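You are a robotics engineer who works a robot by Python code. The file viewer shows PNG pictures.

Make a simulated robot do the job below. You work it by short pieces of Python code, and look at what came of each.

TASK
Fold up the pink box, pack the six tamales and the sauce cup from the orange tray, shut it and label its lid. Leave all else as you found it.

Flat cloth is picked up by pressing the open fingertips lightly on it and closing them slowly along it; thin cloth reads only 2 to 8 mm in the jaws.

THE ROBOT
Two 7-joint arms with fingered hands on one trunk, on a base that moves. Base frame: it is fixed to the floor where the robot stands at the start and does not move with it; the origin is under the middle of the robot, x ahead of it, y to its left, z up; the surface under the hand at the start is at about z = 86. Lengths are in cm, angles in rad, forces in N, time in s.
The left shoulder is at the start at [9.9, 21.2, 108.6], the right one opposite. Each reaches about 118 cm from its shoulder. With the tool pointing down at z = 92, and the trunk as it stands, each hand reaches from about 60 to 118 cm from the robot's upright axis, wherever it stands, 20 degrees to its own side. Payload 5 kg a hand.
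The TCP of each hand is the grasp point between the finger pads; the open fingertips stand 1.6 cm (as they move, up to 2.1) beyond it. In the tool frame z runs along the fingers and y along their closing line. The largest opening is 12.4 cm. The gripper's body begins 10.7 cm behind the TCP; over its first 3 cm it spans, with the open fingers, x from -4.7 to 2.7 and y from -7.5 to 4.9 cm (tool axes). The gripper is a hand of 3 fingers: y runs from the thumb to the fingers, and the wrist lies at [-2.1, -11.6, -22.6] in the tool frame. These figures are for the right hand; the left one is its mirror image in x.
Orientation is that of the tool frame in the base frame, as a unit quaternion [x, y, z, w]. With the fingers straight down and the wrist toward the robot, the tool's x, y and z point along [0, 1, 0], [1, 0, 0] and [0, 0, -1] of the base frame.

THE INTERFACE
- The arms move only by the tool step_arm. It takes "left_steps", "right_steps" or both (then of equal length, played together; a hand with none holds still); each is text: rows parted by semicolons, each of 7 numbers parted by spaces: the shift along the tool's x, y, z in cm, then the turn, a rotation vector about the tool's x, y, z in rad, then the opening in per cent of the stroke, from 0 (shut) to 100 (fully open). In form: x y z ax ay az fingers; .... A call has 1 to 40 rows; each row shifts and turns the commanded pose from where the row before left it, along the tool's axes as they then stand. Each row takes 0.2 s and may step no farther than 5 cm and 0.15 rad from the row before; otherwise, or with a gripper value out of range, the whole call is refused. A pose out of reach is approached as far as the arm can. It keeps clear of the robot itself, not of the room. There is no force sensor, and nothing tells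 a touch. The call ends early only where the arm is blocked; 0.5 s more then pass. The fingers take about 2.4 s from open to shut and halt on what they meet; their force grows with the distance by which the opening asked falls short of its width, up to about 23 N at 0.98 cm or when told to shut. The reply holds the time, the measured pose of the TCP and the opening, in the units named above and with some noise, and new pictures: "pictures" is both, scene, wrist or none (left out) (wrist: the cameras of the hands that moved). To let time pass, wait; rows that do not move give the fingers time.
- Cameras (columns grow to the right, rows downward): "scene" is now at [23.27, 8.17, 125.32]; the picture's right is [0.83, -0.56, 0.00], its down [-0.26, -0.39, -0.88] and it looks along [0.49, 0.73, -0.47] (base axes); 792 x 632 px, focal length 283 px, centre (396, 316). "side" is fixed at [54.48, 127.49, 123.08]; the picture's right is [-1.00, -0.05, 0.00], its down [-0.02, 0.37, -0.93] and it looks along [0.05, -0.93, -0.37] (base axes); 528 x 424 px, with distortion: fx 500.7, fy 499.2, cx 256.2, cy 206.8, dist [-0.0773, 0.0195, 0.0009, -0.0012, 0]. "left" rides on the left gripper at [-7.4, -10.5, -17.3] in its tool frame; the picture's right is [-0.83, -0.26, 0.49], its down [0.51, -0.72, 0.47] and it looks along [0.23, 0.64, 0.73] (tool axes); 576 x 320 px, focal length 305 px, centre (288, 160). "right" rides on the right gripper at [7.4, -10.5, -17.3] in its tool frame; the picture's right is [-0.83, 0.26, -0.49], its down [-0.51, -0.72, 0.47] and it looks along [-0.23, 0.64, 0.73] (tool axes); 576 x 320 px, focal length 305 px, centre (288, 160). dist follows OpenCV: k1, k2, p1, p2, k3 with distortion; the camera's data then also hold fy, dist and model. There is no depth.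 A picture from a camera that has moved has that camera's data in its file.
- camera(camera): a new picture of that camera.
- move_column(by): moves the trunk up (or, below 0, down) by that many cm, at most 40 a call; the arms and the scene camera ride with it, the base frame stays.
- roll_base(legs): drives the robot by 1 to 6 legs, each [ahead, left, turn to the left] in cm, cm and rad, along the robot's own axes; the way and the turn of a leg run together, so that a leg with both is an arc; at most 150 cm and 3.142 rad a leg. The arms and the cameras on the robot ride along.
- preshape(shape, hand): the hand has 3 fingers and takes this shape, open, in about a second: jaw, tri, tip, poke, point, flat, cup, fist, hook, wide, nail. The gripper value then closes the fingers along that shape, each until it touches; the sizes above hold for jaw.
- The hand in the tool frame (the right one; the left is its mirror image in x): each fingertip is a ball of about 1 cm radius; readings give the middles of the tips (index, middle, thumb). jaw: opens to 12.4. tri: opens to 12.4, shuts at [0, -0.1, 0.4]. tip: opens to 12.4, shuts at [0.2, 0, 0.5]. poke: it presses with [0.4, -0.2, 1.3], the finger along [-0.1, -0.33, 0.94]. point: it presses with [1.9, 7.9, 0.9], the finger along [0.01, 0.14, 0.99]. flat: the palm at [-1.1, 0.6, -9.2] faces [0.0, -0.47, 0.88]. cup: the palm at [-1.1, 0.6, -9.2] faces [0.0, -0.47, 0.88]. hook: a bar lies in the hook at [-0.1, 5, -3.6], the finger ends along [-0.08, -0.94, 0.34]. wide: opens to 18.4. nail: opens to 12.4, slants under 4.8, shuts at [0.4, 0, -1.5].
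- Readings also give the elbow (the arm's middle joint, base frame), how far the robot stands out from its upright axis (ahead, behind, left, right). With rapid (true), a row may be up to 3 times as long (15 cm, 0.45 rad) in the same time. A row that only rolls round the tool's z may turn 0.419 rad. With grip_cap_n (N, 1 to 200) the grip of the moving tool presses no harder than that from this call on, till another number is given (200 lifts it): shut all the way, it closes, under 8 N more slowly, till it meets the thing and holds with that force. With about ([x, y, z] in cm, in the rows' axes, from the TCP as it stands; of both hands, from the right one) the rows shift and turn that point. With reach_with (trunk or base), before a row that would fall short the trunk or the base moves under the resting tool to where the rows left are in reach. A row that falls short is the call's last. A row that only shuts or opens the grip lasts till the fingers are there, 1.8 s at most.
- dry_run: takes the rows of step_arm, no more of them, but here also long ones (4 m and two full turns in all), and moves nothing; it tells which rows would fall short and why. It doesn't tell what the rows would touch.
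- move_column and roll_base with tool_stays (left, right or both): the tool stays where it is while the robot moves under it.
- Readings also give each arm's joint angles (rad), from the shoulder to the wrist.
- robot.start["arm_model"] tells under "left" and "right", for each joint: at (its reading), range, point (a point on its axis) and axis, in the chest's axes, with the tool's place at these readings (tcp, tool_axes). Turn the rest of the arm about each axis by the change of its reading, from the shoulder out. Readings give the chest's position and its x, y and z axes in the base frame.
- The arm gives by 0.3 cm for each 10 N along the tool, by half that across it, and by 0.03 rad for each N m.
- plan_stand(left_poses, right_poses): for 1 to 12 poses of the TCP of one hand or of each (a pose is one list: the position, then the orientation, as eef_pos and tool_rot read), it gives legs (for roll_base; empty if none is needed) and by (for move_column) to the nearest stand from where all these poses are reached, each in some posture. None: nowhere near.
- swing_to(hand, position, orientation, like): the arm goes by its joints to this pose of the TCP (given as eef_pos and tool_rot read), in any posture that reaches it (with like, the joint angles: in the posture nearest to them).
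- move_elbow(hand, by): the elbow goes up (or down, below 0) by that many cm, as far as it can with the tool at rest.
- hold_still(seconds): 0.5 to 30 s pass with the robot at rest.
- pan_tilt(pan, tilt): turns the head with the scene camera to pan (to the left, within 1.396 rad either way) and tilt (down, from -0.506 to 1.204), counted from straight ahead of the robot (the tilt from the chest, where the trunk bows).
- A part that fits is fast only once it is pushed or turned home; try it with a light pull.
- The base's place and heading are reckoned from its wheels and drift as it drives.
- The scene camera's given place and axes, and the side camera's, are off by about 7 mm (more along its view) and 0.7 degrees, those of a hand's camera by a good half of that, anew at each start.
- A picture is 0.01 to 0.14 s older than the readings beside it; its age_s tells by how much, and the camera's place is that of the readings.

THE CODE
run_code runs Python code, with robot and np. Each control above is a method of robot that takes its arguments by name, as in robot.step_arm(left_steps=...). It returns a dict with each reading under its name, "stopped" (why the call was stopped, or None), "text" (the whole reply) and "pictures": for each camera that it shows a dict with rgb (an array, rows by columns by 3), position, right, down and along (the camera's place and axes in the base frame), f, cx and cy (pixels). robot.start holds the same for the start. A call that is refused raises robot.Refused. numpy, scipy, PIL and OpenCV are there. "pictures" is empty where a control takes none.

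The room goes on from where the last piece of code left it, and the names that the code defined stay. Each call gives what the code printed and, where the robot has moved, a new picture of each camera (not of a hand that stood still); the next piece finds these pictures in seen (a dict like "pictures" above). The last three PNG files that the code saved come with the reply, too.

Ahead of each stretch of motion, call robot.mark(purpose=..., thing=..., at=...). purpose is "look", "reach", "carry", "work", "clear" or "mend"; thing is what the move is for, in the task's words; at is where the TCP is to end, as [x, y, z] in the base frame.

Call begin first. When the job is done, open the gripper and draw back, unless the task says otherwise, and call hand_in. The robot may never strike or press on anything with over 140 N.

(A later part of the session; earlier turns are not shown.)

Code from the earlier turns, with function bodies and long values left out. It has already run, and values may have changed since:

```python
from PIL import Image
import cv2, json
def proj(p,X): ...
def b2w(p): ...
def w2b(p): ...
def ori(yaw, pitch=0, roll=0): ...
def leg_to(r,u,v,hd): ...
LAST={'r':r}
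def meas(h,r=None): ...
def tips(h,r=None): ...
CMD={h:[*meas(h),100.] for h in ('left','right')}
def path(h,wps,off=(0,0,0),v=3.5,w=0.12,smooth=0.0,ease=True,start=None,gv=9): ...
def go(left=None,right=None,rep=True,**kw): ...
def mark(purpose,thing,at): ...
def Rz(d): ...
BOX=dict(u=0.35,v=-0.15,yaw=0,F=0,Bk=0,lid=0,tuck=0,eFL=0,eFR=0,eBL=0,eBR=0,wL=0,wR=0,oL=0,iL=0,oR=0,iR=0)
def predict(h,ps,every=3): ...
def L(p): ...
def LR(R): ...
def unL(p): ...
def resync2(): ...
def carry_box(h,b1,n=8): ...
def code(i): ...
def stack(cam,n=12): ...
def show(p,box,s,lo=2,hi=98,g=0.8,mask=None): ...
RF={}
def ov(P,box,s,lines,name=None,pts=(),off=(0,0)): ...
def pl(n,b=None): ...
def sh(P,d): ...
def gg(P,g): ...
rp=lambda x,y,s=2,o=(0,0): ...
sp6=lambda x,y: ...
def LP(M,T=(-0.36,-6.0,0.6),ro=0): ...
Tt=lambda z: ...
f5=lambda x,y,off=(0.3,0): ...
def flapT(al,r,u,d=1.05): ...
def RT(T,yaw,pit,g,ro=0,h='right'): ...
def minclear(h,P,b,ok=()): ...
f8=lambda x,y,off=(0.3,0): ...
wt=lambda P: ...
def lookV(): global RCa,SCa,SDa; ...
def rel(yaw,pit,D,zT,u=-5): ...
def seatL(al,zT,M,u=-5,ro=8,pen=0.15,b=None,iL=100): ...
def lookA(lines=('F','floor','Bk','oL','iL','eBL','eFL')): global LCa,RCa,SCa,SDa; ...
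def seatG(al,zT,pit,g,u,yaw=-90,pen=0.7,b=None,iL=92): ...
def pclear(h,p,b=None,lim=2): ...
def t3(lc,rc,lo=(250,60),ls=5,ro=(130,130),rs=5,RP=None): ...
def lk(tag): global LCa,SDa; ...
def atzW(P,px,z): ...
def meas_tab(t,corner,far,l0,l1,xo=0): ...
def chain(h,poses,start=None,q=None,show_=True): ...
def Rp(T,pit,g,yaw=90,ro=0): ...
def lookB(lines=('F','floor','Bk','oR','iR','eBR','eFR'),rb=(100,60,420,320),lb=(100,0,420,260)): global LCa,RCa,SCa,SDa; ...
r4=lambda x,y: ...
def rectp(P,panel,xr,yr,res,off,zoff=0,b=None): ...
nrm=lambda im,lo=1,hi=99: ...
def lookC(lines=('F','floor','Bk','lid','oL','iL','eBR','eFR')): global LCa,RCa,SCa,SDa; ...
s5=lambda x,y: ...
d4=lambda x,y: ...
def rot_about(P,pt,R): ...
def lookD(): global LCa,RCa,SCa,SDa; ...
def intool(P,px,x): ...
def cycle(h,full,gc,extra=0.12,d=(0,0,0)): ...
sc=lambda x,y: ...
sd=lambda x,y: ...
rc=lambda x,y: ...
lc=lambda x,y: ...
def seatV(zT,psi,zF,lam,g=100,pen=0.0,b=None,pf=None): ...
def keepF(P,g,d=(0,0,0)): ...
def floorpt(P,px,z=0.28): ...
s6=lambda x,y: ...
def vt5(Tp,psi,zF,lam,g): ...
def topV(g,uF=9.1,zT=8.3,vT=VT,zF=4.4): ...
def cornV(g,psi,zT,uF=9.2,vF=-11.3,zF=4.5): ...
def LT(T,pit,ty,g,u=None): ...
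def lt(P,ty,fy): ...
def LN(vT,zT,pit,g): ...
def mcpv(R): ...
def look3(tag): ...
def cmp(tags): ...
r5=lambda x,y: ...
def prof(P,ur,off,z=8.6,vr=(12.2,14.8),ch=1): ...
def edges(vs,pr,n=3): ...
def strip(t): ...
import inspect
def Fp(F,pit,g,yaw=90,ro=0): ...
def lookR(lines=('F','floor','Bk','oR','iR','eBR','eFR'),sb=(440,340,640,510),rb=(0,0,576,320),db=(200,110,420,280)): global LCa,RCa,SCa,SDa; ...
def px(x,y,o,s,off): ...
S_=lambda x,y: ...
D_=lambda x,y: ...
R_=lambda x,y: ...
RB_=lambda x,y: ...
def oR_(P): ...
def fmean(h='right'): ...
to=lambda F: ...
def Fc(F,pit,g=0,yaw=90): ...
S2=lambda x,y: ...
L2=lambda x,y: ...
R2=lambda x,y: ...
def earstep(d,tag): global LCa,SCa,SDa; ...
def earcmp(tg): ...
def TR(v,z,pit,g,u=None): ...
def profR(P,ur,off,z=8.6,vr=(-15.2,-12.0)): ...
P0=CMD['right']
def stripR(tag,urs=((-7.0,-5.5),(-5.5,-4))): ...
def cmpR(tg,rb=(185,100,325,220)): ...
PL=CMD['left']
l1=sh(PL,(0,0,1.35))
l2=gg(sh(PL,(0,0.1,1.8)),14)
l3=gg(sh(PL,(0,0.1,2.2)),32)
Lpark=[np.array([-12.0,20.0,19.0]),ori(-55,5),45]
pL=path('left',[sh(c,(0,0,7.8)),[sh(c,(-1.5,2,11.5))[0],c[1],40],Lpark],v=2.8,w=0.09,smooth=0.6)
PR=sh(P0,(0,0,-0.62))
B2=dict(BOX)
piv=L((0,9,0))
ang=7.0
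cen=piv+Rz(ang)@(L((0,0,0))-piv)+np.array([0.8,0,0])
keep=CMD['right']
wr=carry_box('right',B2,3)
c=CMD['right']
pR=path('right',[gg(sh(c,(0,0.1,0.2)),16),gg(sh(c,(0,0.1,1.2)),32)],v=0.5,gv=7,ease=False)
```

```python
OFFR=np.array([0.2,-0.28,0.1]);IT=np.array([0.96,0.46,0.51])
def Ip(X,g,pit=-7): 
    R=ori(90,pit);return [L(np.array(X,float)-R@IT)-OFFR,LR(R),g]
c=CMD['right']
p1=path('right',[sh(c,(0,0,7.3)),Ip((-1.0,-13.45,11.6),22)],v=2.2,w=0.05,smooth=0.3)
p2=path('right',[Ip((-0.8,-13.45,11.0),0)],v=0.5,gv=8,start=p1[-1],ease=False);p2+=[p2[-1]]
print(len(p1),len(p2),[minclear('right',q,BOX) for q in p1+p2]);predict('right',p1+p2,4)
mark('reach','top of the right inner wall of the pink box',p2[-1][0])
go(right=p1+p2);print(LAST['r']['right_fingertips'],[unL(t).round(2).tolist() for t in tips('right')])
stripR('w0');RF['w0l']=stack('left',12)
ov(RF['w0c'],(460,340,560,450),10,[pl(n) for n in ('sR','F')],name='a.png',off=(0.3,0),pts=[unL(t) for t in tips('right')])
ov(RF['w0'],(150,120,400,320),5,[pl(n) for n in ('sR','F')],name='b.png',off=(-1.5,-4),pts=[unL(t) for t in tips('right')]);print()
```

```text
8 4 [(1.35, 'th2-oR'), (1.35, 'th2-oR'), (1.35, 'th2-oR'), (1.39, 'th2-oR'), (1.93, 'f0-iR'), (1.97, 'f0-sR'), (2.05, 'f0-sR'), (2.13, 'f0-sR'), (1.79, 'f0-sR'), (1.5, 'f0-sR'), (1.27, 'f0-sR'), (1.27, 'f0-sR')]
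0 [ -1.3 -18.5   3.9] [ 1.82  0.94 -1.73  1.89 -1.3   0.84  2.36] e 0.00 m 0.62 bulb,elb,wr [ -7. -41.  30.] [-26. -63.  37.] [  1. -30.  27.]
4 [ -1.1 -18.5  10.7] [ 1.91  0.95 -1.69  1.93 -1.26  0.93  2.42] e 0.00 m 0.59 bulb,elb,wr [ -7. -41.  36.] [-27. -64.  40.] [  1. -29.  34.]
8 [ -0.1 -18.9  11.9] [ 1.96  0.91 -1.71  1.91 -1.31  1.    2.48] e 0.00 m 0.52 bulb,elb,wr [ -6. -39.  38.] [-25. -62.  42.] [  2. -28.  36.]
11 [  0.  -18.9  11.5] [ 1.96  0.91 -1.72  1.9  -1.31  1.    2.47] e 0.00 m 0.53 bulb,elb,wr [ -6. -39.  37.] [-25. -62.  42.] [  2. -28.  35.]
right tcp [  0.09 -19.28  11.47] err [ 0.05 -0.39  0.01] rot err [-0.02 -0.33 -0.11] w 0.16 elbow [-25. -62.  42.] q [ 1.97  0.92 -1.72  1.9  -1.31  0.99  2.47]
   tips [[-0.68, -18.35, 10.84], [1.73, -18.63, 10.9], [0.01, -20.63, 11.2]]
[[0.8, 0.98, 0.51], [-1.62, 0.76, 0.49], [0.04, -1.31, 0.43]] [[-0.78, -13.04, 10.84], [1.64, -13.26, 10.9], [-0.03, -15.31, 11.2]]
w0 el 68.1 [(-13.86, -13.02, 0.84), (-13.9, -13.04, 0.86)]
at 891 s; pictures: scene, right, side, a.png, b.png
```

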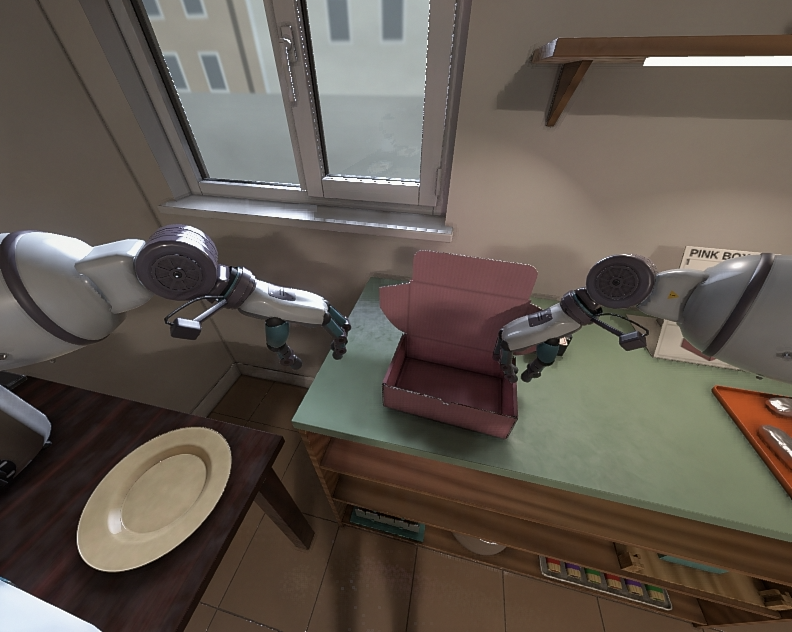

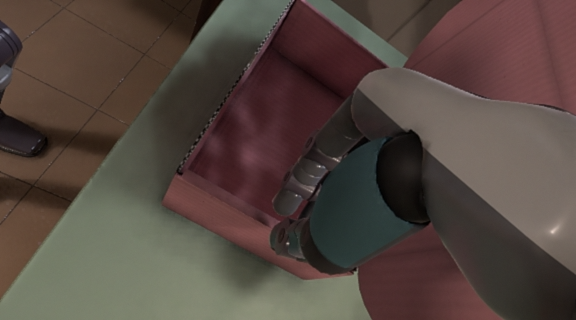

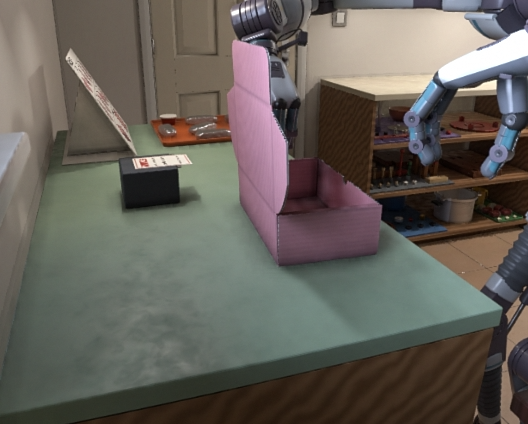

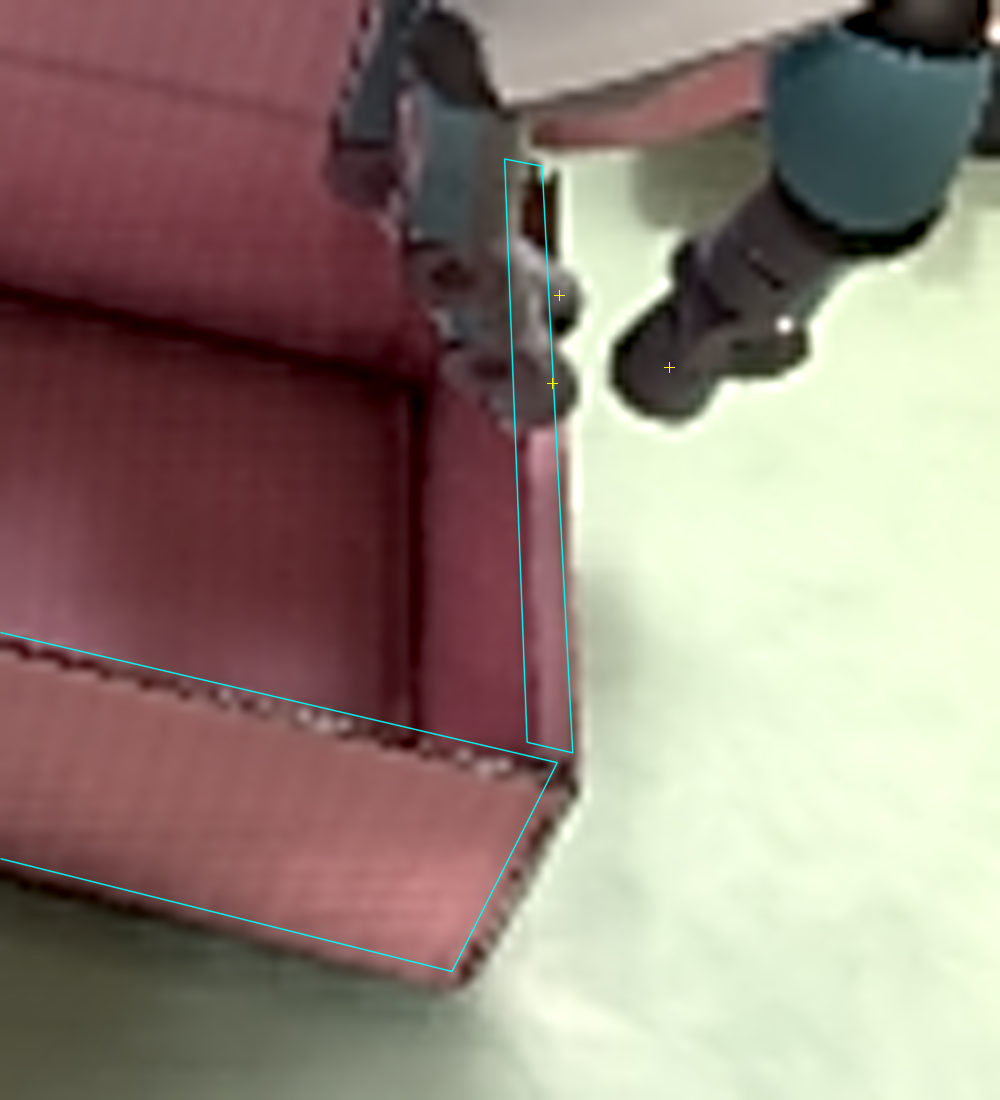

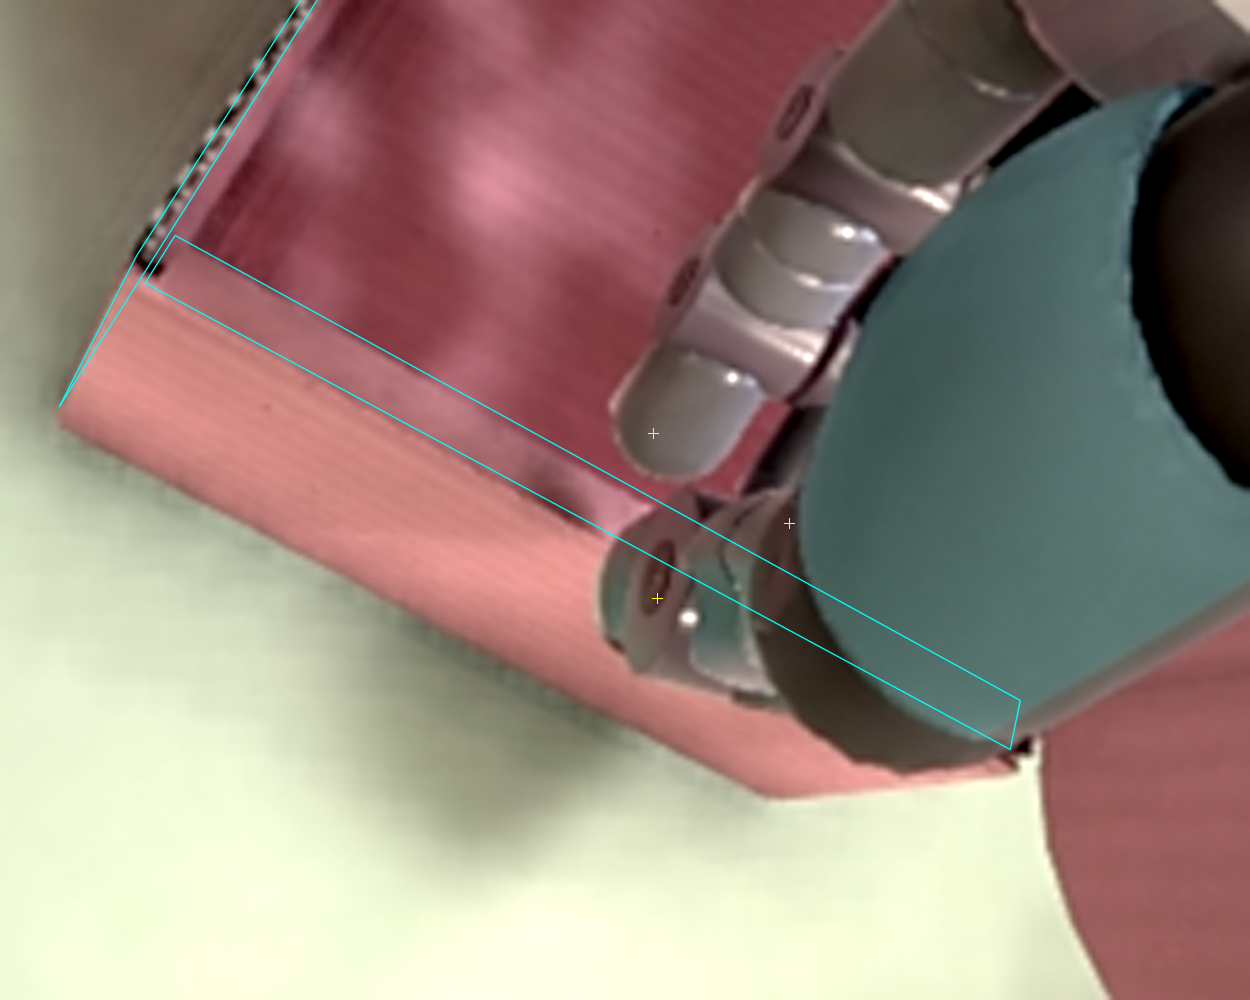

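```python
r=robot.camera(camera='right');print(r.get('right_fingertips'),r.get('right_gripper_width'),r.get('time'))
if r.get('right_fingertips'): LAST['r']=r
ti=unL(tips('right')[0]);tm=unL(tips('right')[1]);print(ti,tm)
dv=-13.55-(ti[1]*0.6+tm[1]*0.4);c=CMD['right']
pa=sh(c,(0,dv,10.05-ti[2]));pb=sh(c,(0,dv+0.1,8.55-ti[2]))
pR=path('right',[pa,pb],v=0.45,ease=False)
mark('work','pink box: press the right inner wall top down',pa[0])
go(right=pR+[pR[-1]]);print(LAST['r']['right_fingertips'],[unL(t).round(2).tolist() for t in tips('right')])
stripR('w1');RF['w1l']=stack('left',12)
Image.fromarray(np.hstack([show(RF[t+'c'],(470,345,540,445),9,hi=95) for t in ('w0','w1')])).save('a.png')
Image.fromarray(np.hstack([show(RF[t],(160,150,340,290),4,hi=95) for t in ('w0','w1')])).save('b.png')
Image.fromarray(np.hstack([show(RF[t+'l'],(280,0,400,100),6,hi=95) for t in ('w0','w1')])).save('c.png')
```

```text
None None None
[ -0.78 -13.04  10.84] [  1.64 -13.26  10.9 ]
right tcp [  0.38 -19.36  10.19] err [ 0.35 -0.15  1.02] rot err [ 0.41 -0.53 -0.22] w 0.01 elbow [-25. -63.  41.] q [ 1.94  0.92 -1.72  1.89 -1.32  0.97  2.45]
   tips [[-0.65, -19.06, 9.76], [1.85, -19.22, 9.85], [0.51, -19.92, 9.91]]
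[[1.04, 0.31, 0.39], [-1.46, 0.22, 0.33], [-0.14, -0.52, 0.34]] [[-0.73, -13.76, 9.76], [1.77, -13.85, 9.85], [0.45, -14.58, 9.91]]
w1 el 65.9 [(-13.84, -13.0, 0.84), (-13.88, -13.04, 0.84)]
at 892 s; pictures: scene, right, side, a.png, b.png, c.png
```

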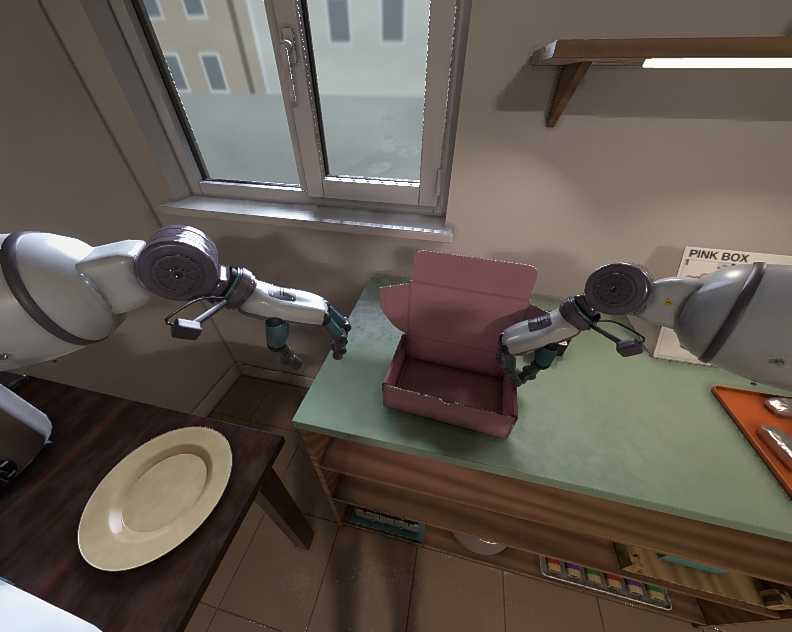

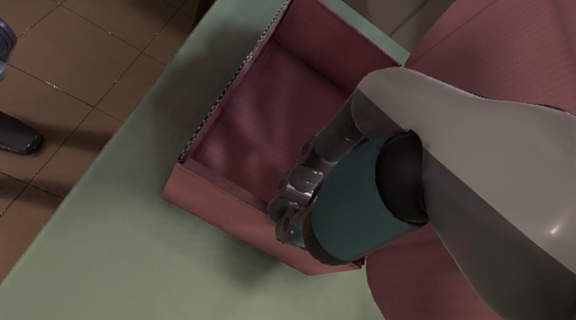

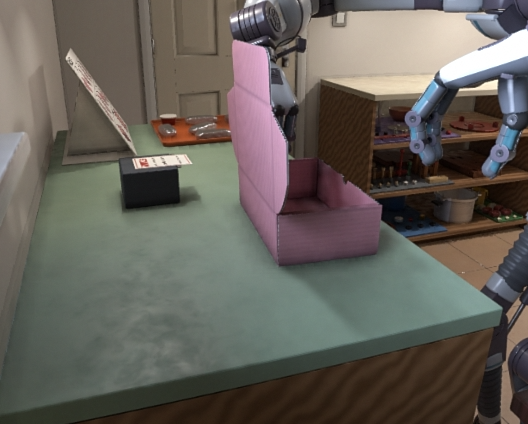

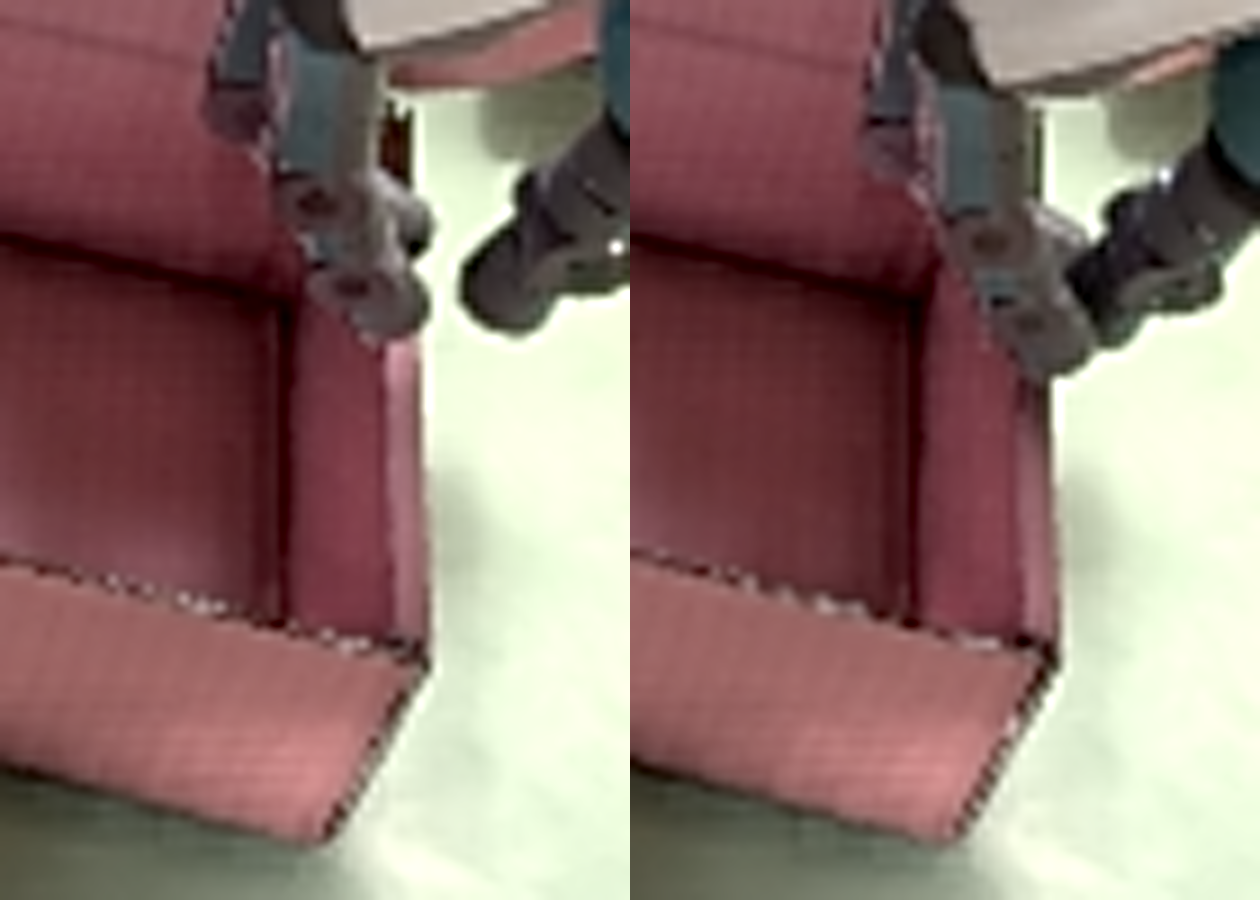

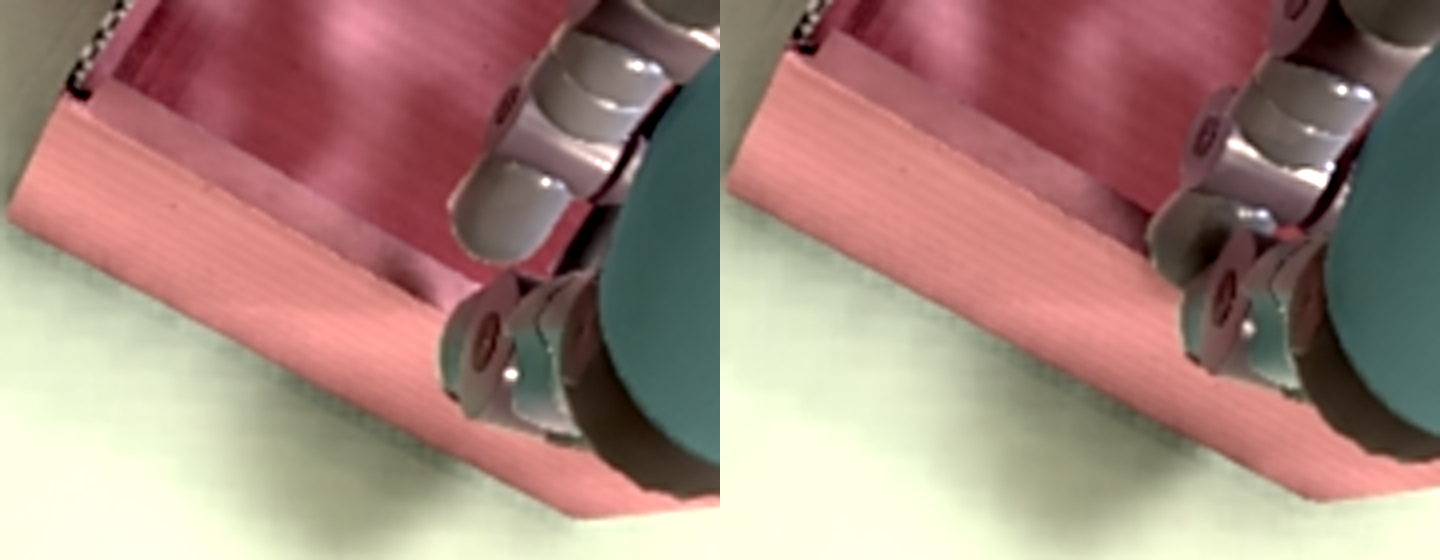

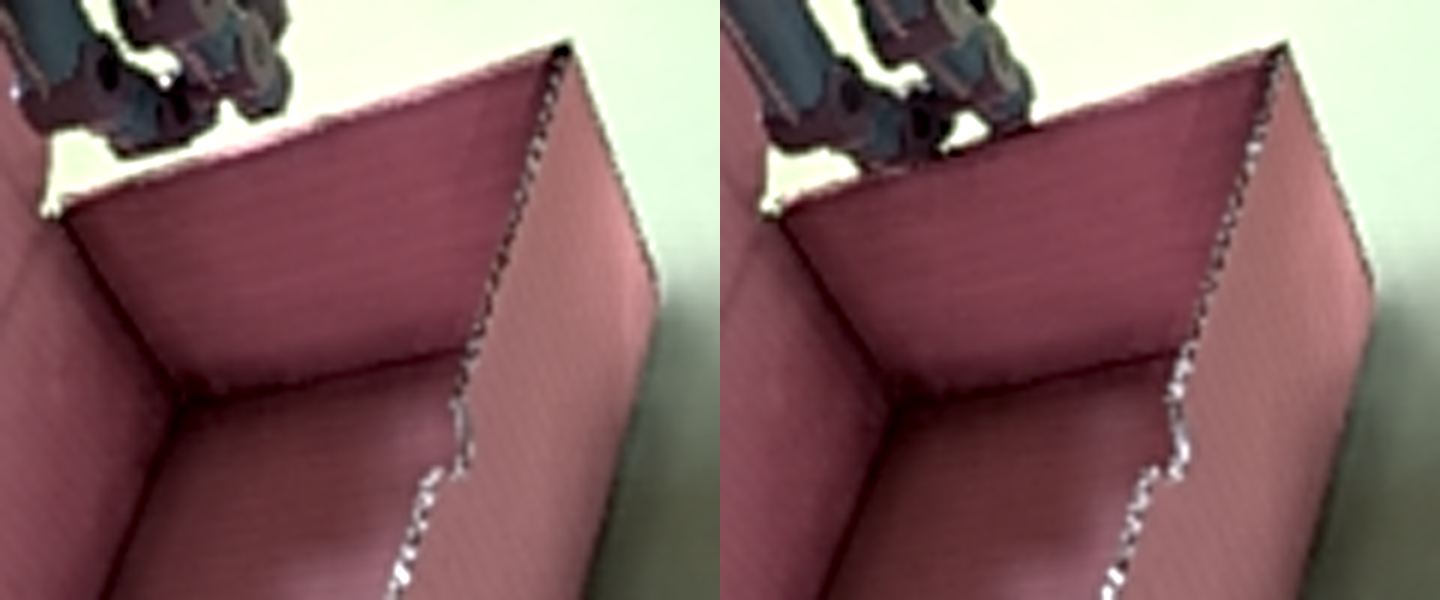

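```python
mark('look','tamales and sauce cup on the orange tray',CMD['right'][0])
LAST['r']=robot.pan_tilt(pan=-0.5,tilt=0.62);print(LAST['r']['stopped'])
SCa=stack('scene',24);RF['tray0']=SCa
print(w2b(SCa['position']))
Image.fromarray(show(SCa,(400,220,720,460),4,hi=99,g=0.8)).save('a.png')
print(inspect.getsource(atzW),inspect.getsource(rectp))
```

```text
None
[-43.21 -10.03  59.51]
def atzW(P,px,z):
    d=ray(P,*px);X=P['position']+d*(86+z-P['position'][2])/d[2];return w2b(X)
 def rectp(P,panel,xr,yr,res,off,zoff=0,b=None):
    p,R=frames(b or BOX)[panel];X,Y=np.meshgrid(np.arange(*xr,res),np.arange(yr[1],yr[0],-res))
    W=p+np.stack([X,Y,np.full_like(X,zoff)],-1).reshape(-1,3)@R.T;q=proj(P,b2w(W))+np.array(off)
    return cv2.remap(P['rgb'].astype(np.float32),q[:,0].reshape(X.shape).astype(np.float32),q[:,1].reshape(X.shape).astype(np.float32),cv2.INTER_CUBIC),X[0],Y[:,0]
at 894 s; pictures: scene, side, a.png
```

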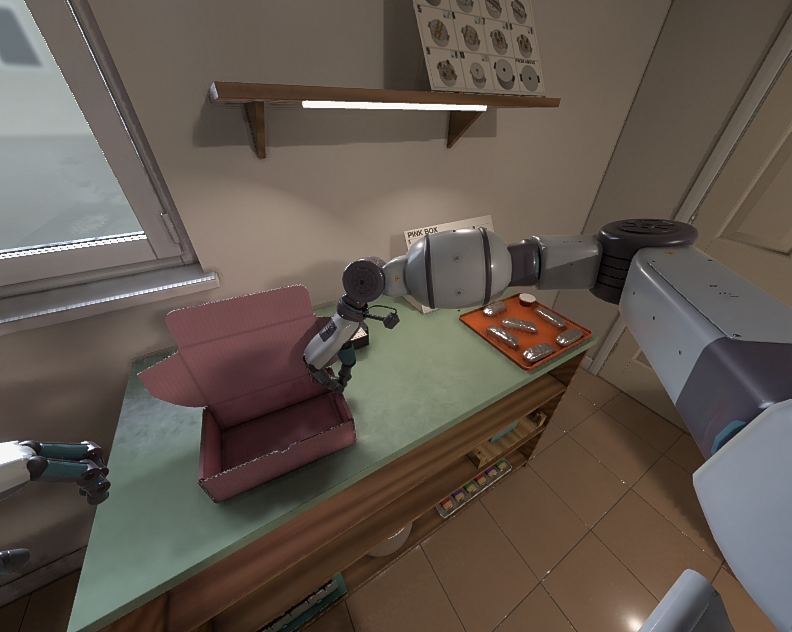

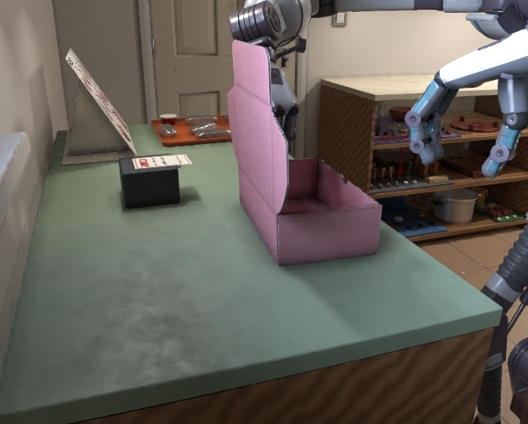

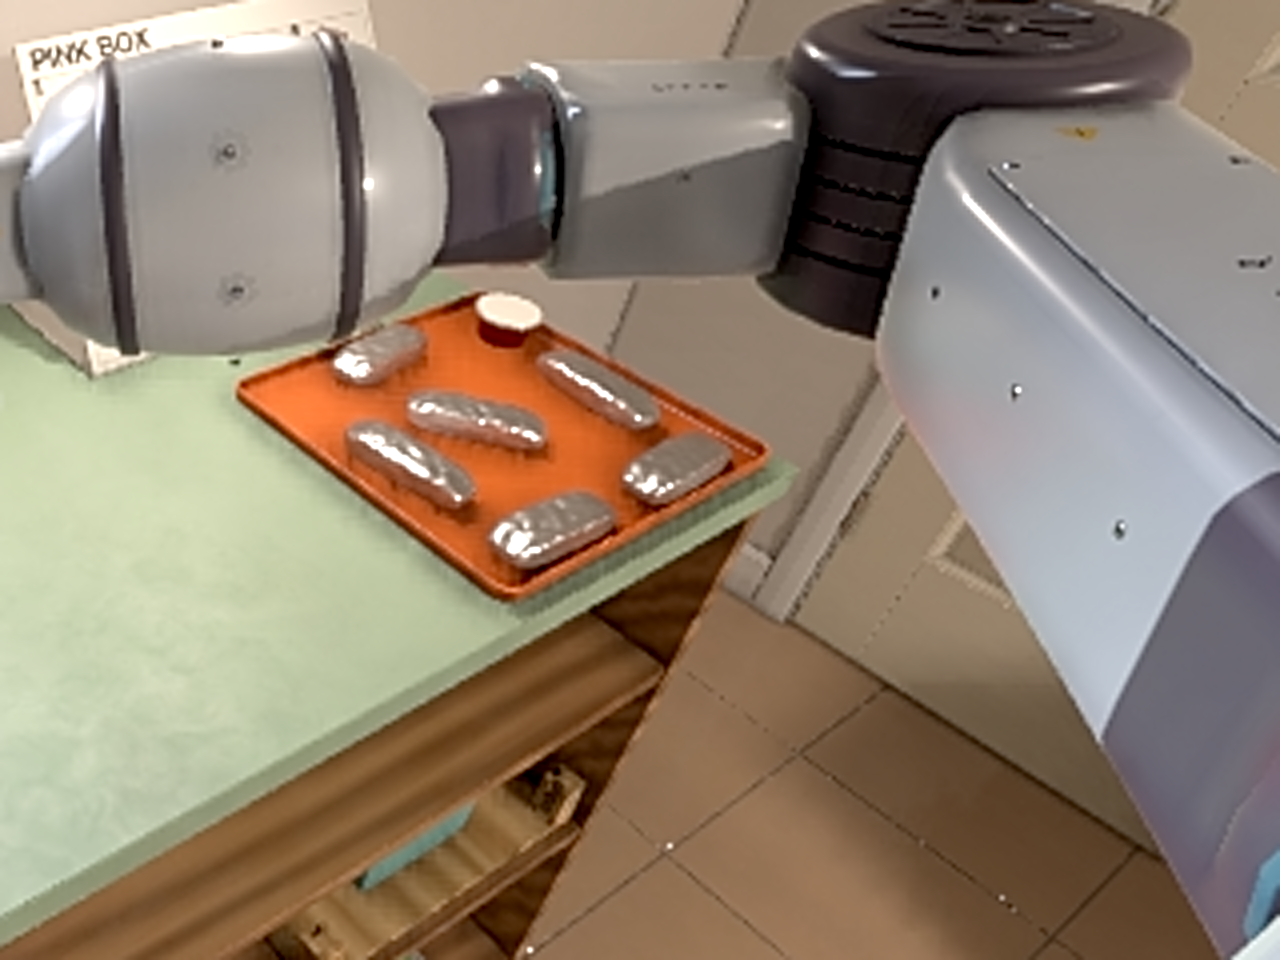

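```python
def rectW(P,ur,vr,z,res,off=(0,0),grid=5):
    # image: rows = -u (top is far), columns = -v (right is right)
    U,V=np.meshgrid(np.arange(ur[1],ur[0],-res),np.arange(vr[1],vr[0],-res),indexing='ij')
    q=proj(P,b2w(np.stack([U,V,np.full_like(U,z)],-1).reshape(-1,3)))+np.array(off)
    im=cv2.remap(P['rgb'].astype(np.float32),q[:,0].reshape(U.shape).astype(np.float32),q[:,1].reshape(U.shape).astype(np.float32),cv2.INTER_CUBIC)
    im=(np.clip(im/np.percentile(im,99.5),0,1)**0.8*255).astype(np.uint8).copy()
    if grid:
        for u_ in np.arange(np.ceil(ur[0]/grid)*grid,ur[1],grid):
            y=int((ur[1]-u_)/res);cv2.line(im,(0,y),(12,y),(0,255,255),1);cv2.putText(im,'%d'%u_,(14,y+4),0,0.45,(0,255,255),1)
            for v_ in np.arange(np.ceil(vr[0]/grid)*grid,vr[1],grid): cv2.drawMarker(im,(int((vr[1]-v_)/res),y),(0,255,255),cv2.MARKER_CROSS,6,1)
        for v_ in np.arange(np.ceil(vr[0]/grid)*grid,vr[1],grid):
            x=int((vr[1]-v_)/res);cv2.putText(im,'%d'%v_,(x-15,14),0,0.45,(0,255,255),1)
    return im
Image.fromarray(rectW(SCa,(-16,32),(-106,-58),2.5,0.04)).save('a.png')
Image.fromarray(show(RF['e3'],(640,235,792,385),8,hi=99)).save('b.png')
P0_=robot.start['pictures']['scene'];print([k for k in RF if isinstance(RF[k],dict) and RF[k].get('rgb') is not None and RF[k]['rgb'].shape[0]==632][:30])
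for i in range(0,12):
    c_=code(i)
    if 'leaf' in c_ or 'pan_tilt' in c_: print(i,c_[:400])
```

```text
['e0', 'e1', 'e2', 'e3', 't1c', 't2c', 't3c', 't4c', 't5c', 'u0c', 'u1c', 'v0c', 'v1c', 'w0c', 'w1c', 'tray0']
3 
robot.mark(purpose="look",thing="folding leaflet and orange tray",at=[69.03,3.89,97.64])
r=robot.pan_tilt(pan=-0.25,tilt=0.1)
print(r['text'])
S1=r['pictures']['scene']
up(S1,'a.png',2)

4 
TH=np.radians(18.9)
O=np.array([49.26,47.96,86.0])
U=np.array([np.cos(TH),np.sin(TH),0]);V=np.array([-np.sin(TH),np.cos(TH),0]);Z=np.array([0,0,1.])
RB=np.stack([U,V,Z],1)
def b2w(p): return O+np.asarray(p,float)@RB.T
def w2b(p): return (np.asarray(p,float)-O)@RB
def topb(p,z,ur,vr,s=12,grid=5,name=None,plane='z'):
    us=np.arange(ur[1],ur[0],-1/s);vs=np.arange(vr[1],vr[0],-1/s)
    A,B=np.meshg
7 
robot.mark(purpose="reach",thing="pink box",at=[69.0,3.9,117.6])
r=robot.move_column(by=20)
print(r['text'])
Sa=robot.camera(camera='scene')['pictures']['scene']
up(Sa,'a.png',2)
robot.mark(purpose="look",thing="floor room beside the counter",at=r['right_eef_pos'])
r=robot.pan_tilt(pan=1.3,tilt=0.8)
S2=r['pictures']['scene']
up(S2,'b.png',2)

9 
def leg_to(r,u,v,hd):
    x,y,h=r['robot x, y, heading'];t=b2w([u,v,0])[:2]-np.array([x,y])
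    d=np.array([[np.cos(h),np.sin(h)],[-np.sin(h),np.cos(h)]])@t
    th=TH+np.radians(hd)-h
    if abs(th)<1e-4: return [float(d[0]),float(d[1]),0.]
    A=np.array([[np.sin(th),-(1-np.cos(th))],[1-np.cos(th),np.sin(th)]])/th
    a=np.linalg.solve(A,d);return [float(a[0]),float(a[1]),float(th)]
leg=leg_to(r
at 894 s; pictures: a.png, b.png
```

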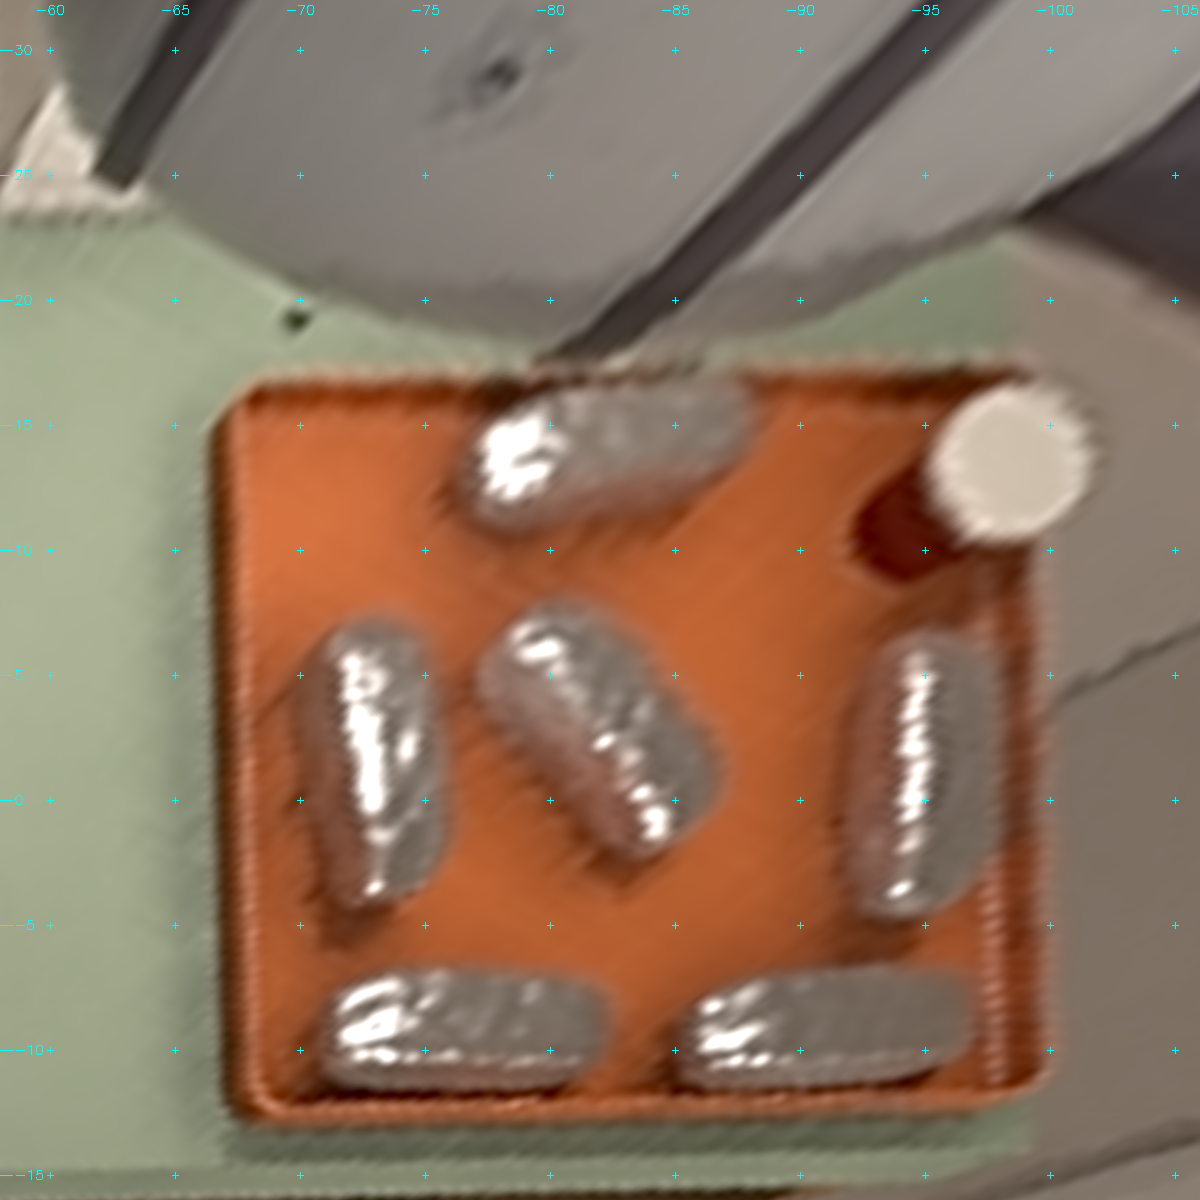

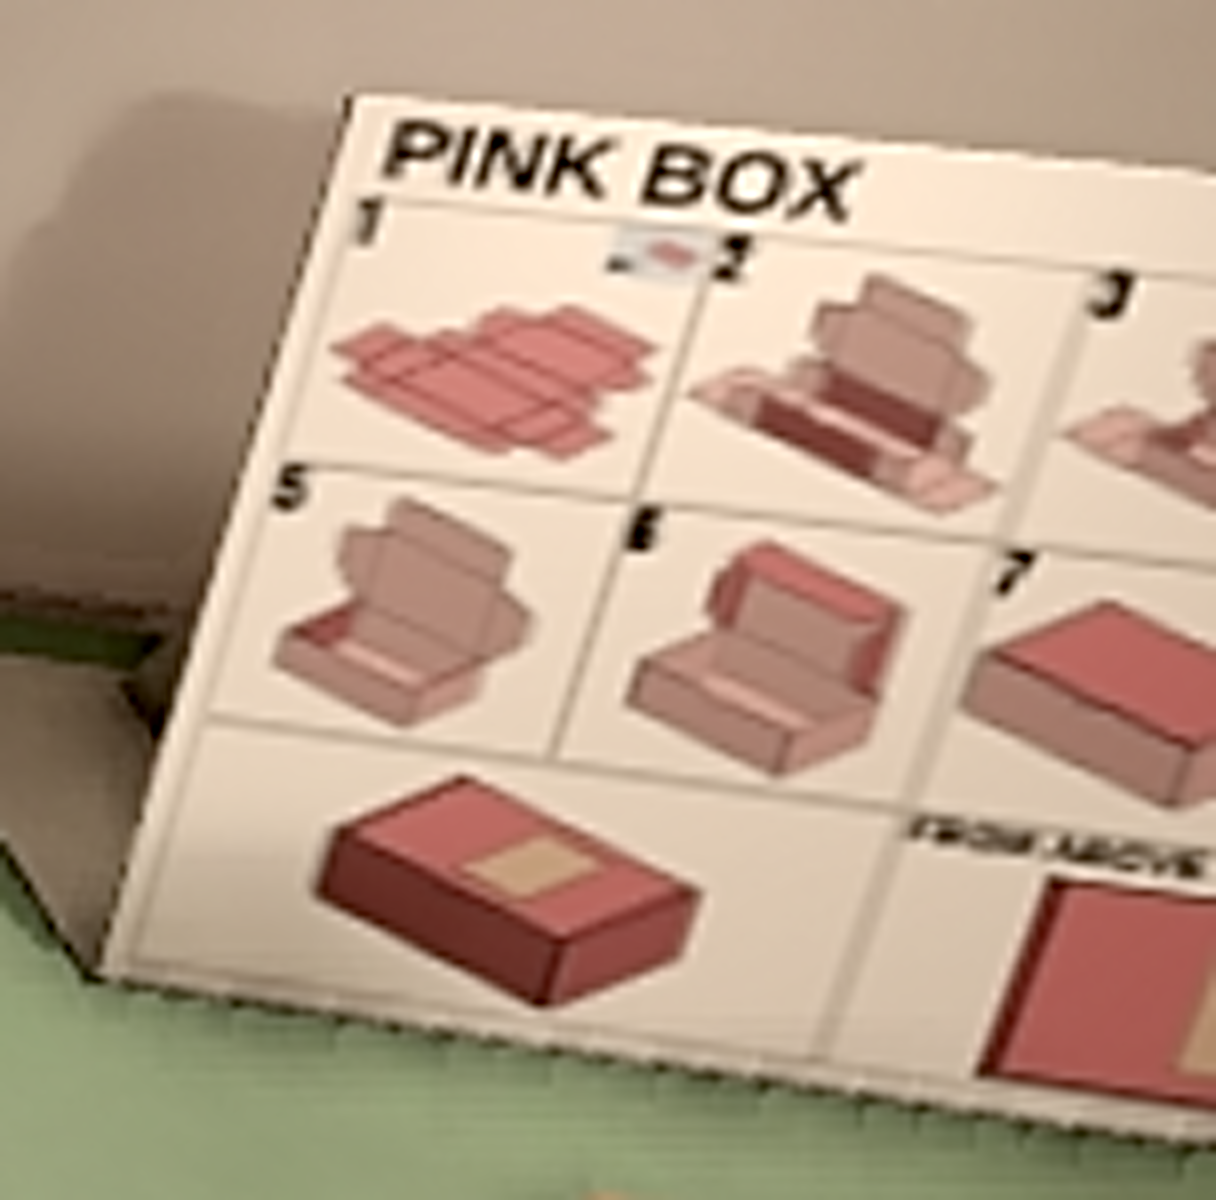

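```python
c=CMD['right']
up_=[np.array([0.8,-22.0,15.0]),ori(90,0),55]
pR=path('right',[gg(sh(c,(0,0,2.2)),0),up_],v=1.6,w=0.05,gv=14,smooth=0.3)
mark('reach','first tamale on the orange tray',np.array([1.5,-73,2.5]))
go(right=pR)
r=LAST['r'];print(r['robot x, y, heading'],w2b([*r['robot x, y, heading'][:2],86]))
leg=leg_to(r,-63,-27,0);print(leg)
pre={h:meas(h) for h in ('left','right')};preC={h:list(CMD[h]) for h in pre}
LAST['r']=r=robot.roll_base(legs=[leg],tool_stays='left');print(r['stopped'],r['robot x, y, heading'],w2b([*r['robot x, y, heading'][:2],86]),r['time'])
for h in pre: print(h,pre[h][0],meas(h)[0],preC[h][0])
```

```text
right tcp [  0.99 -22.44  15.05] err [ 0.19 -0.44  0.05] rot err [-0.17 -0.32 -0.01] w 3.45 elbow [-28. -65.  42.] q [ 1.94  1.   -1.65  1.87 -1.14  1.01  2.28]
   tips [[0.14, -19.69, 14.61], [2.63, -19.62, 14.55], [0.95, -25.2, 14.7]]
[-8.62, 22.32, 0.327] [-63.06  -5.51   0.  ]
[0.09547251894517189, -21.490604139992023, 0.002867228626928231]
None [-1.13, 1.91, 0.328] [-62.59 -27.25   0.  ] 900.6
left [-11.75  19.97  18.82] [-11.44  19.44  18.91] [-12.  20.  19.]
right [  0.99 -22.44  15.05] [  0.91 -44.26  14.88] [  0.8 -22.   15. ]
at 901 s; pictures: scene, right, left, side
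```

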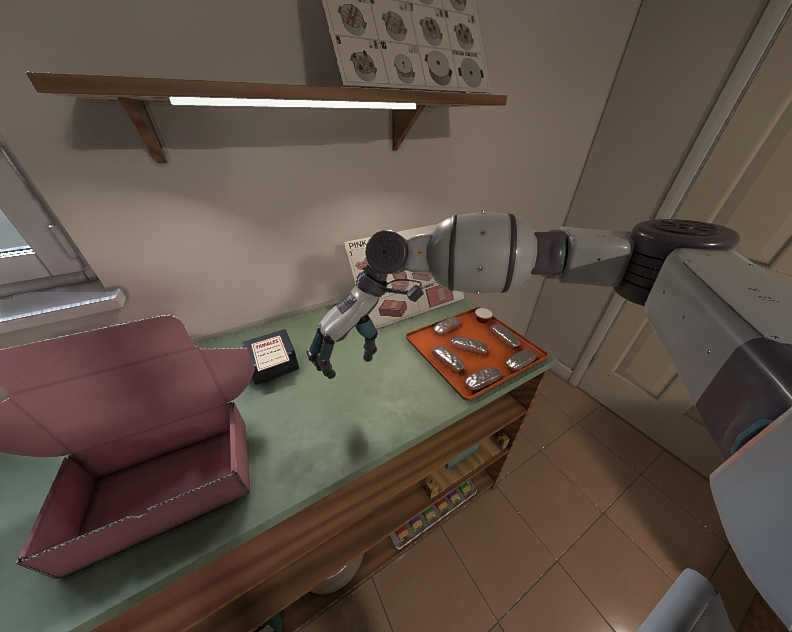

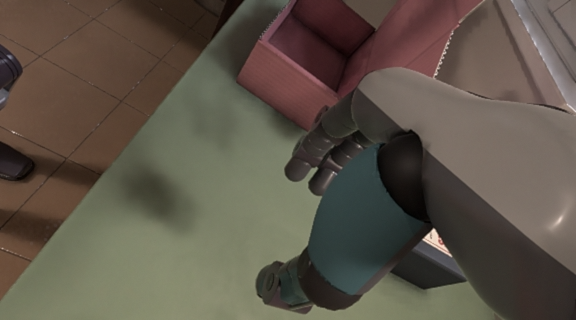

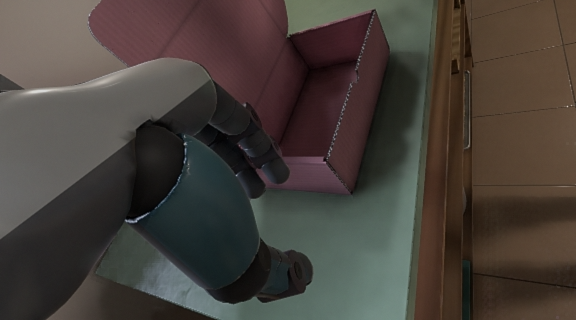

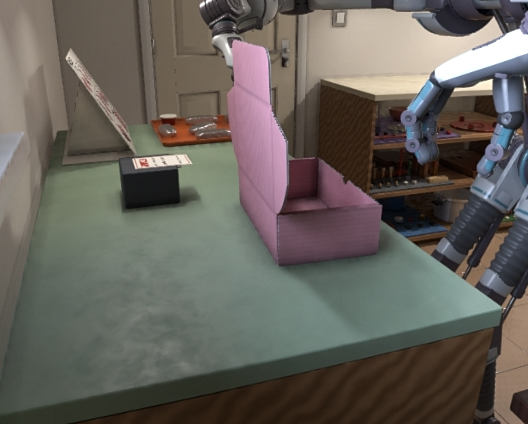

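```python
resync2()
SCa=stack('scene',24);RF['tray1']=SCa;RCa=stack('right',10);LCa=stack('left',8);SDa=stack('side',24);RF['side1']=SDa
print(w2b(SCa['position']))
Image.fromarray(rectW(SCa,(-16,22),(-104,-62),2.5,0.035)).save('a.png')
ln=[pl(n) for n in ('F','floor','Bk','oR','oL','lid','tuck','wL','wR')]
ov(SCa,(0,300,320,600),4,ln,name='b.png',off=(0.3,0))
A=show(SCa,(400,295,560,405),8,hi=99.5);B=show(SDa,(145,105,235,150),14,hi=99.5)
Image.fromarray(np.vstack([A[:,:1260],B])).save('c.png')
```

```text
left cmd-meas [-0.08  0.03  0.03]
right cmd-meas [0.08 0.   0.08]
[-42.99 -31.85  59.54]
at 901 s; pictures: scene, side, a.png, b.png, c.png
```

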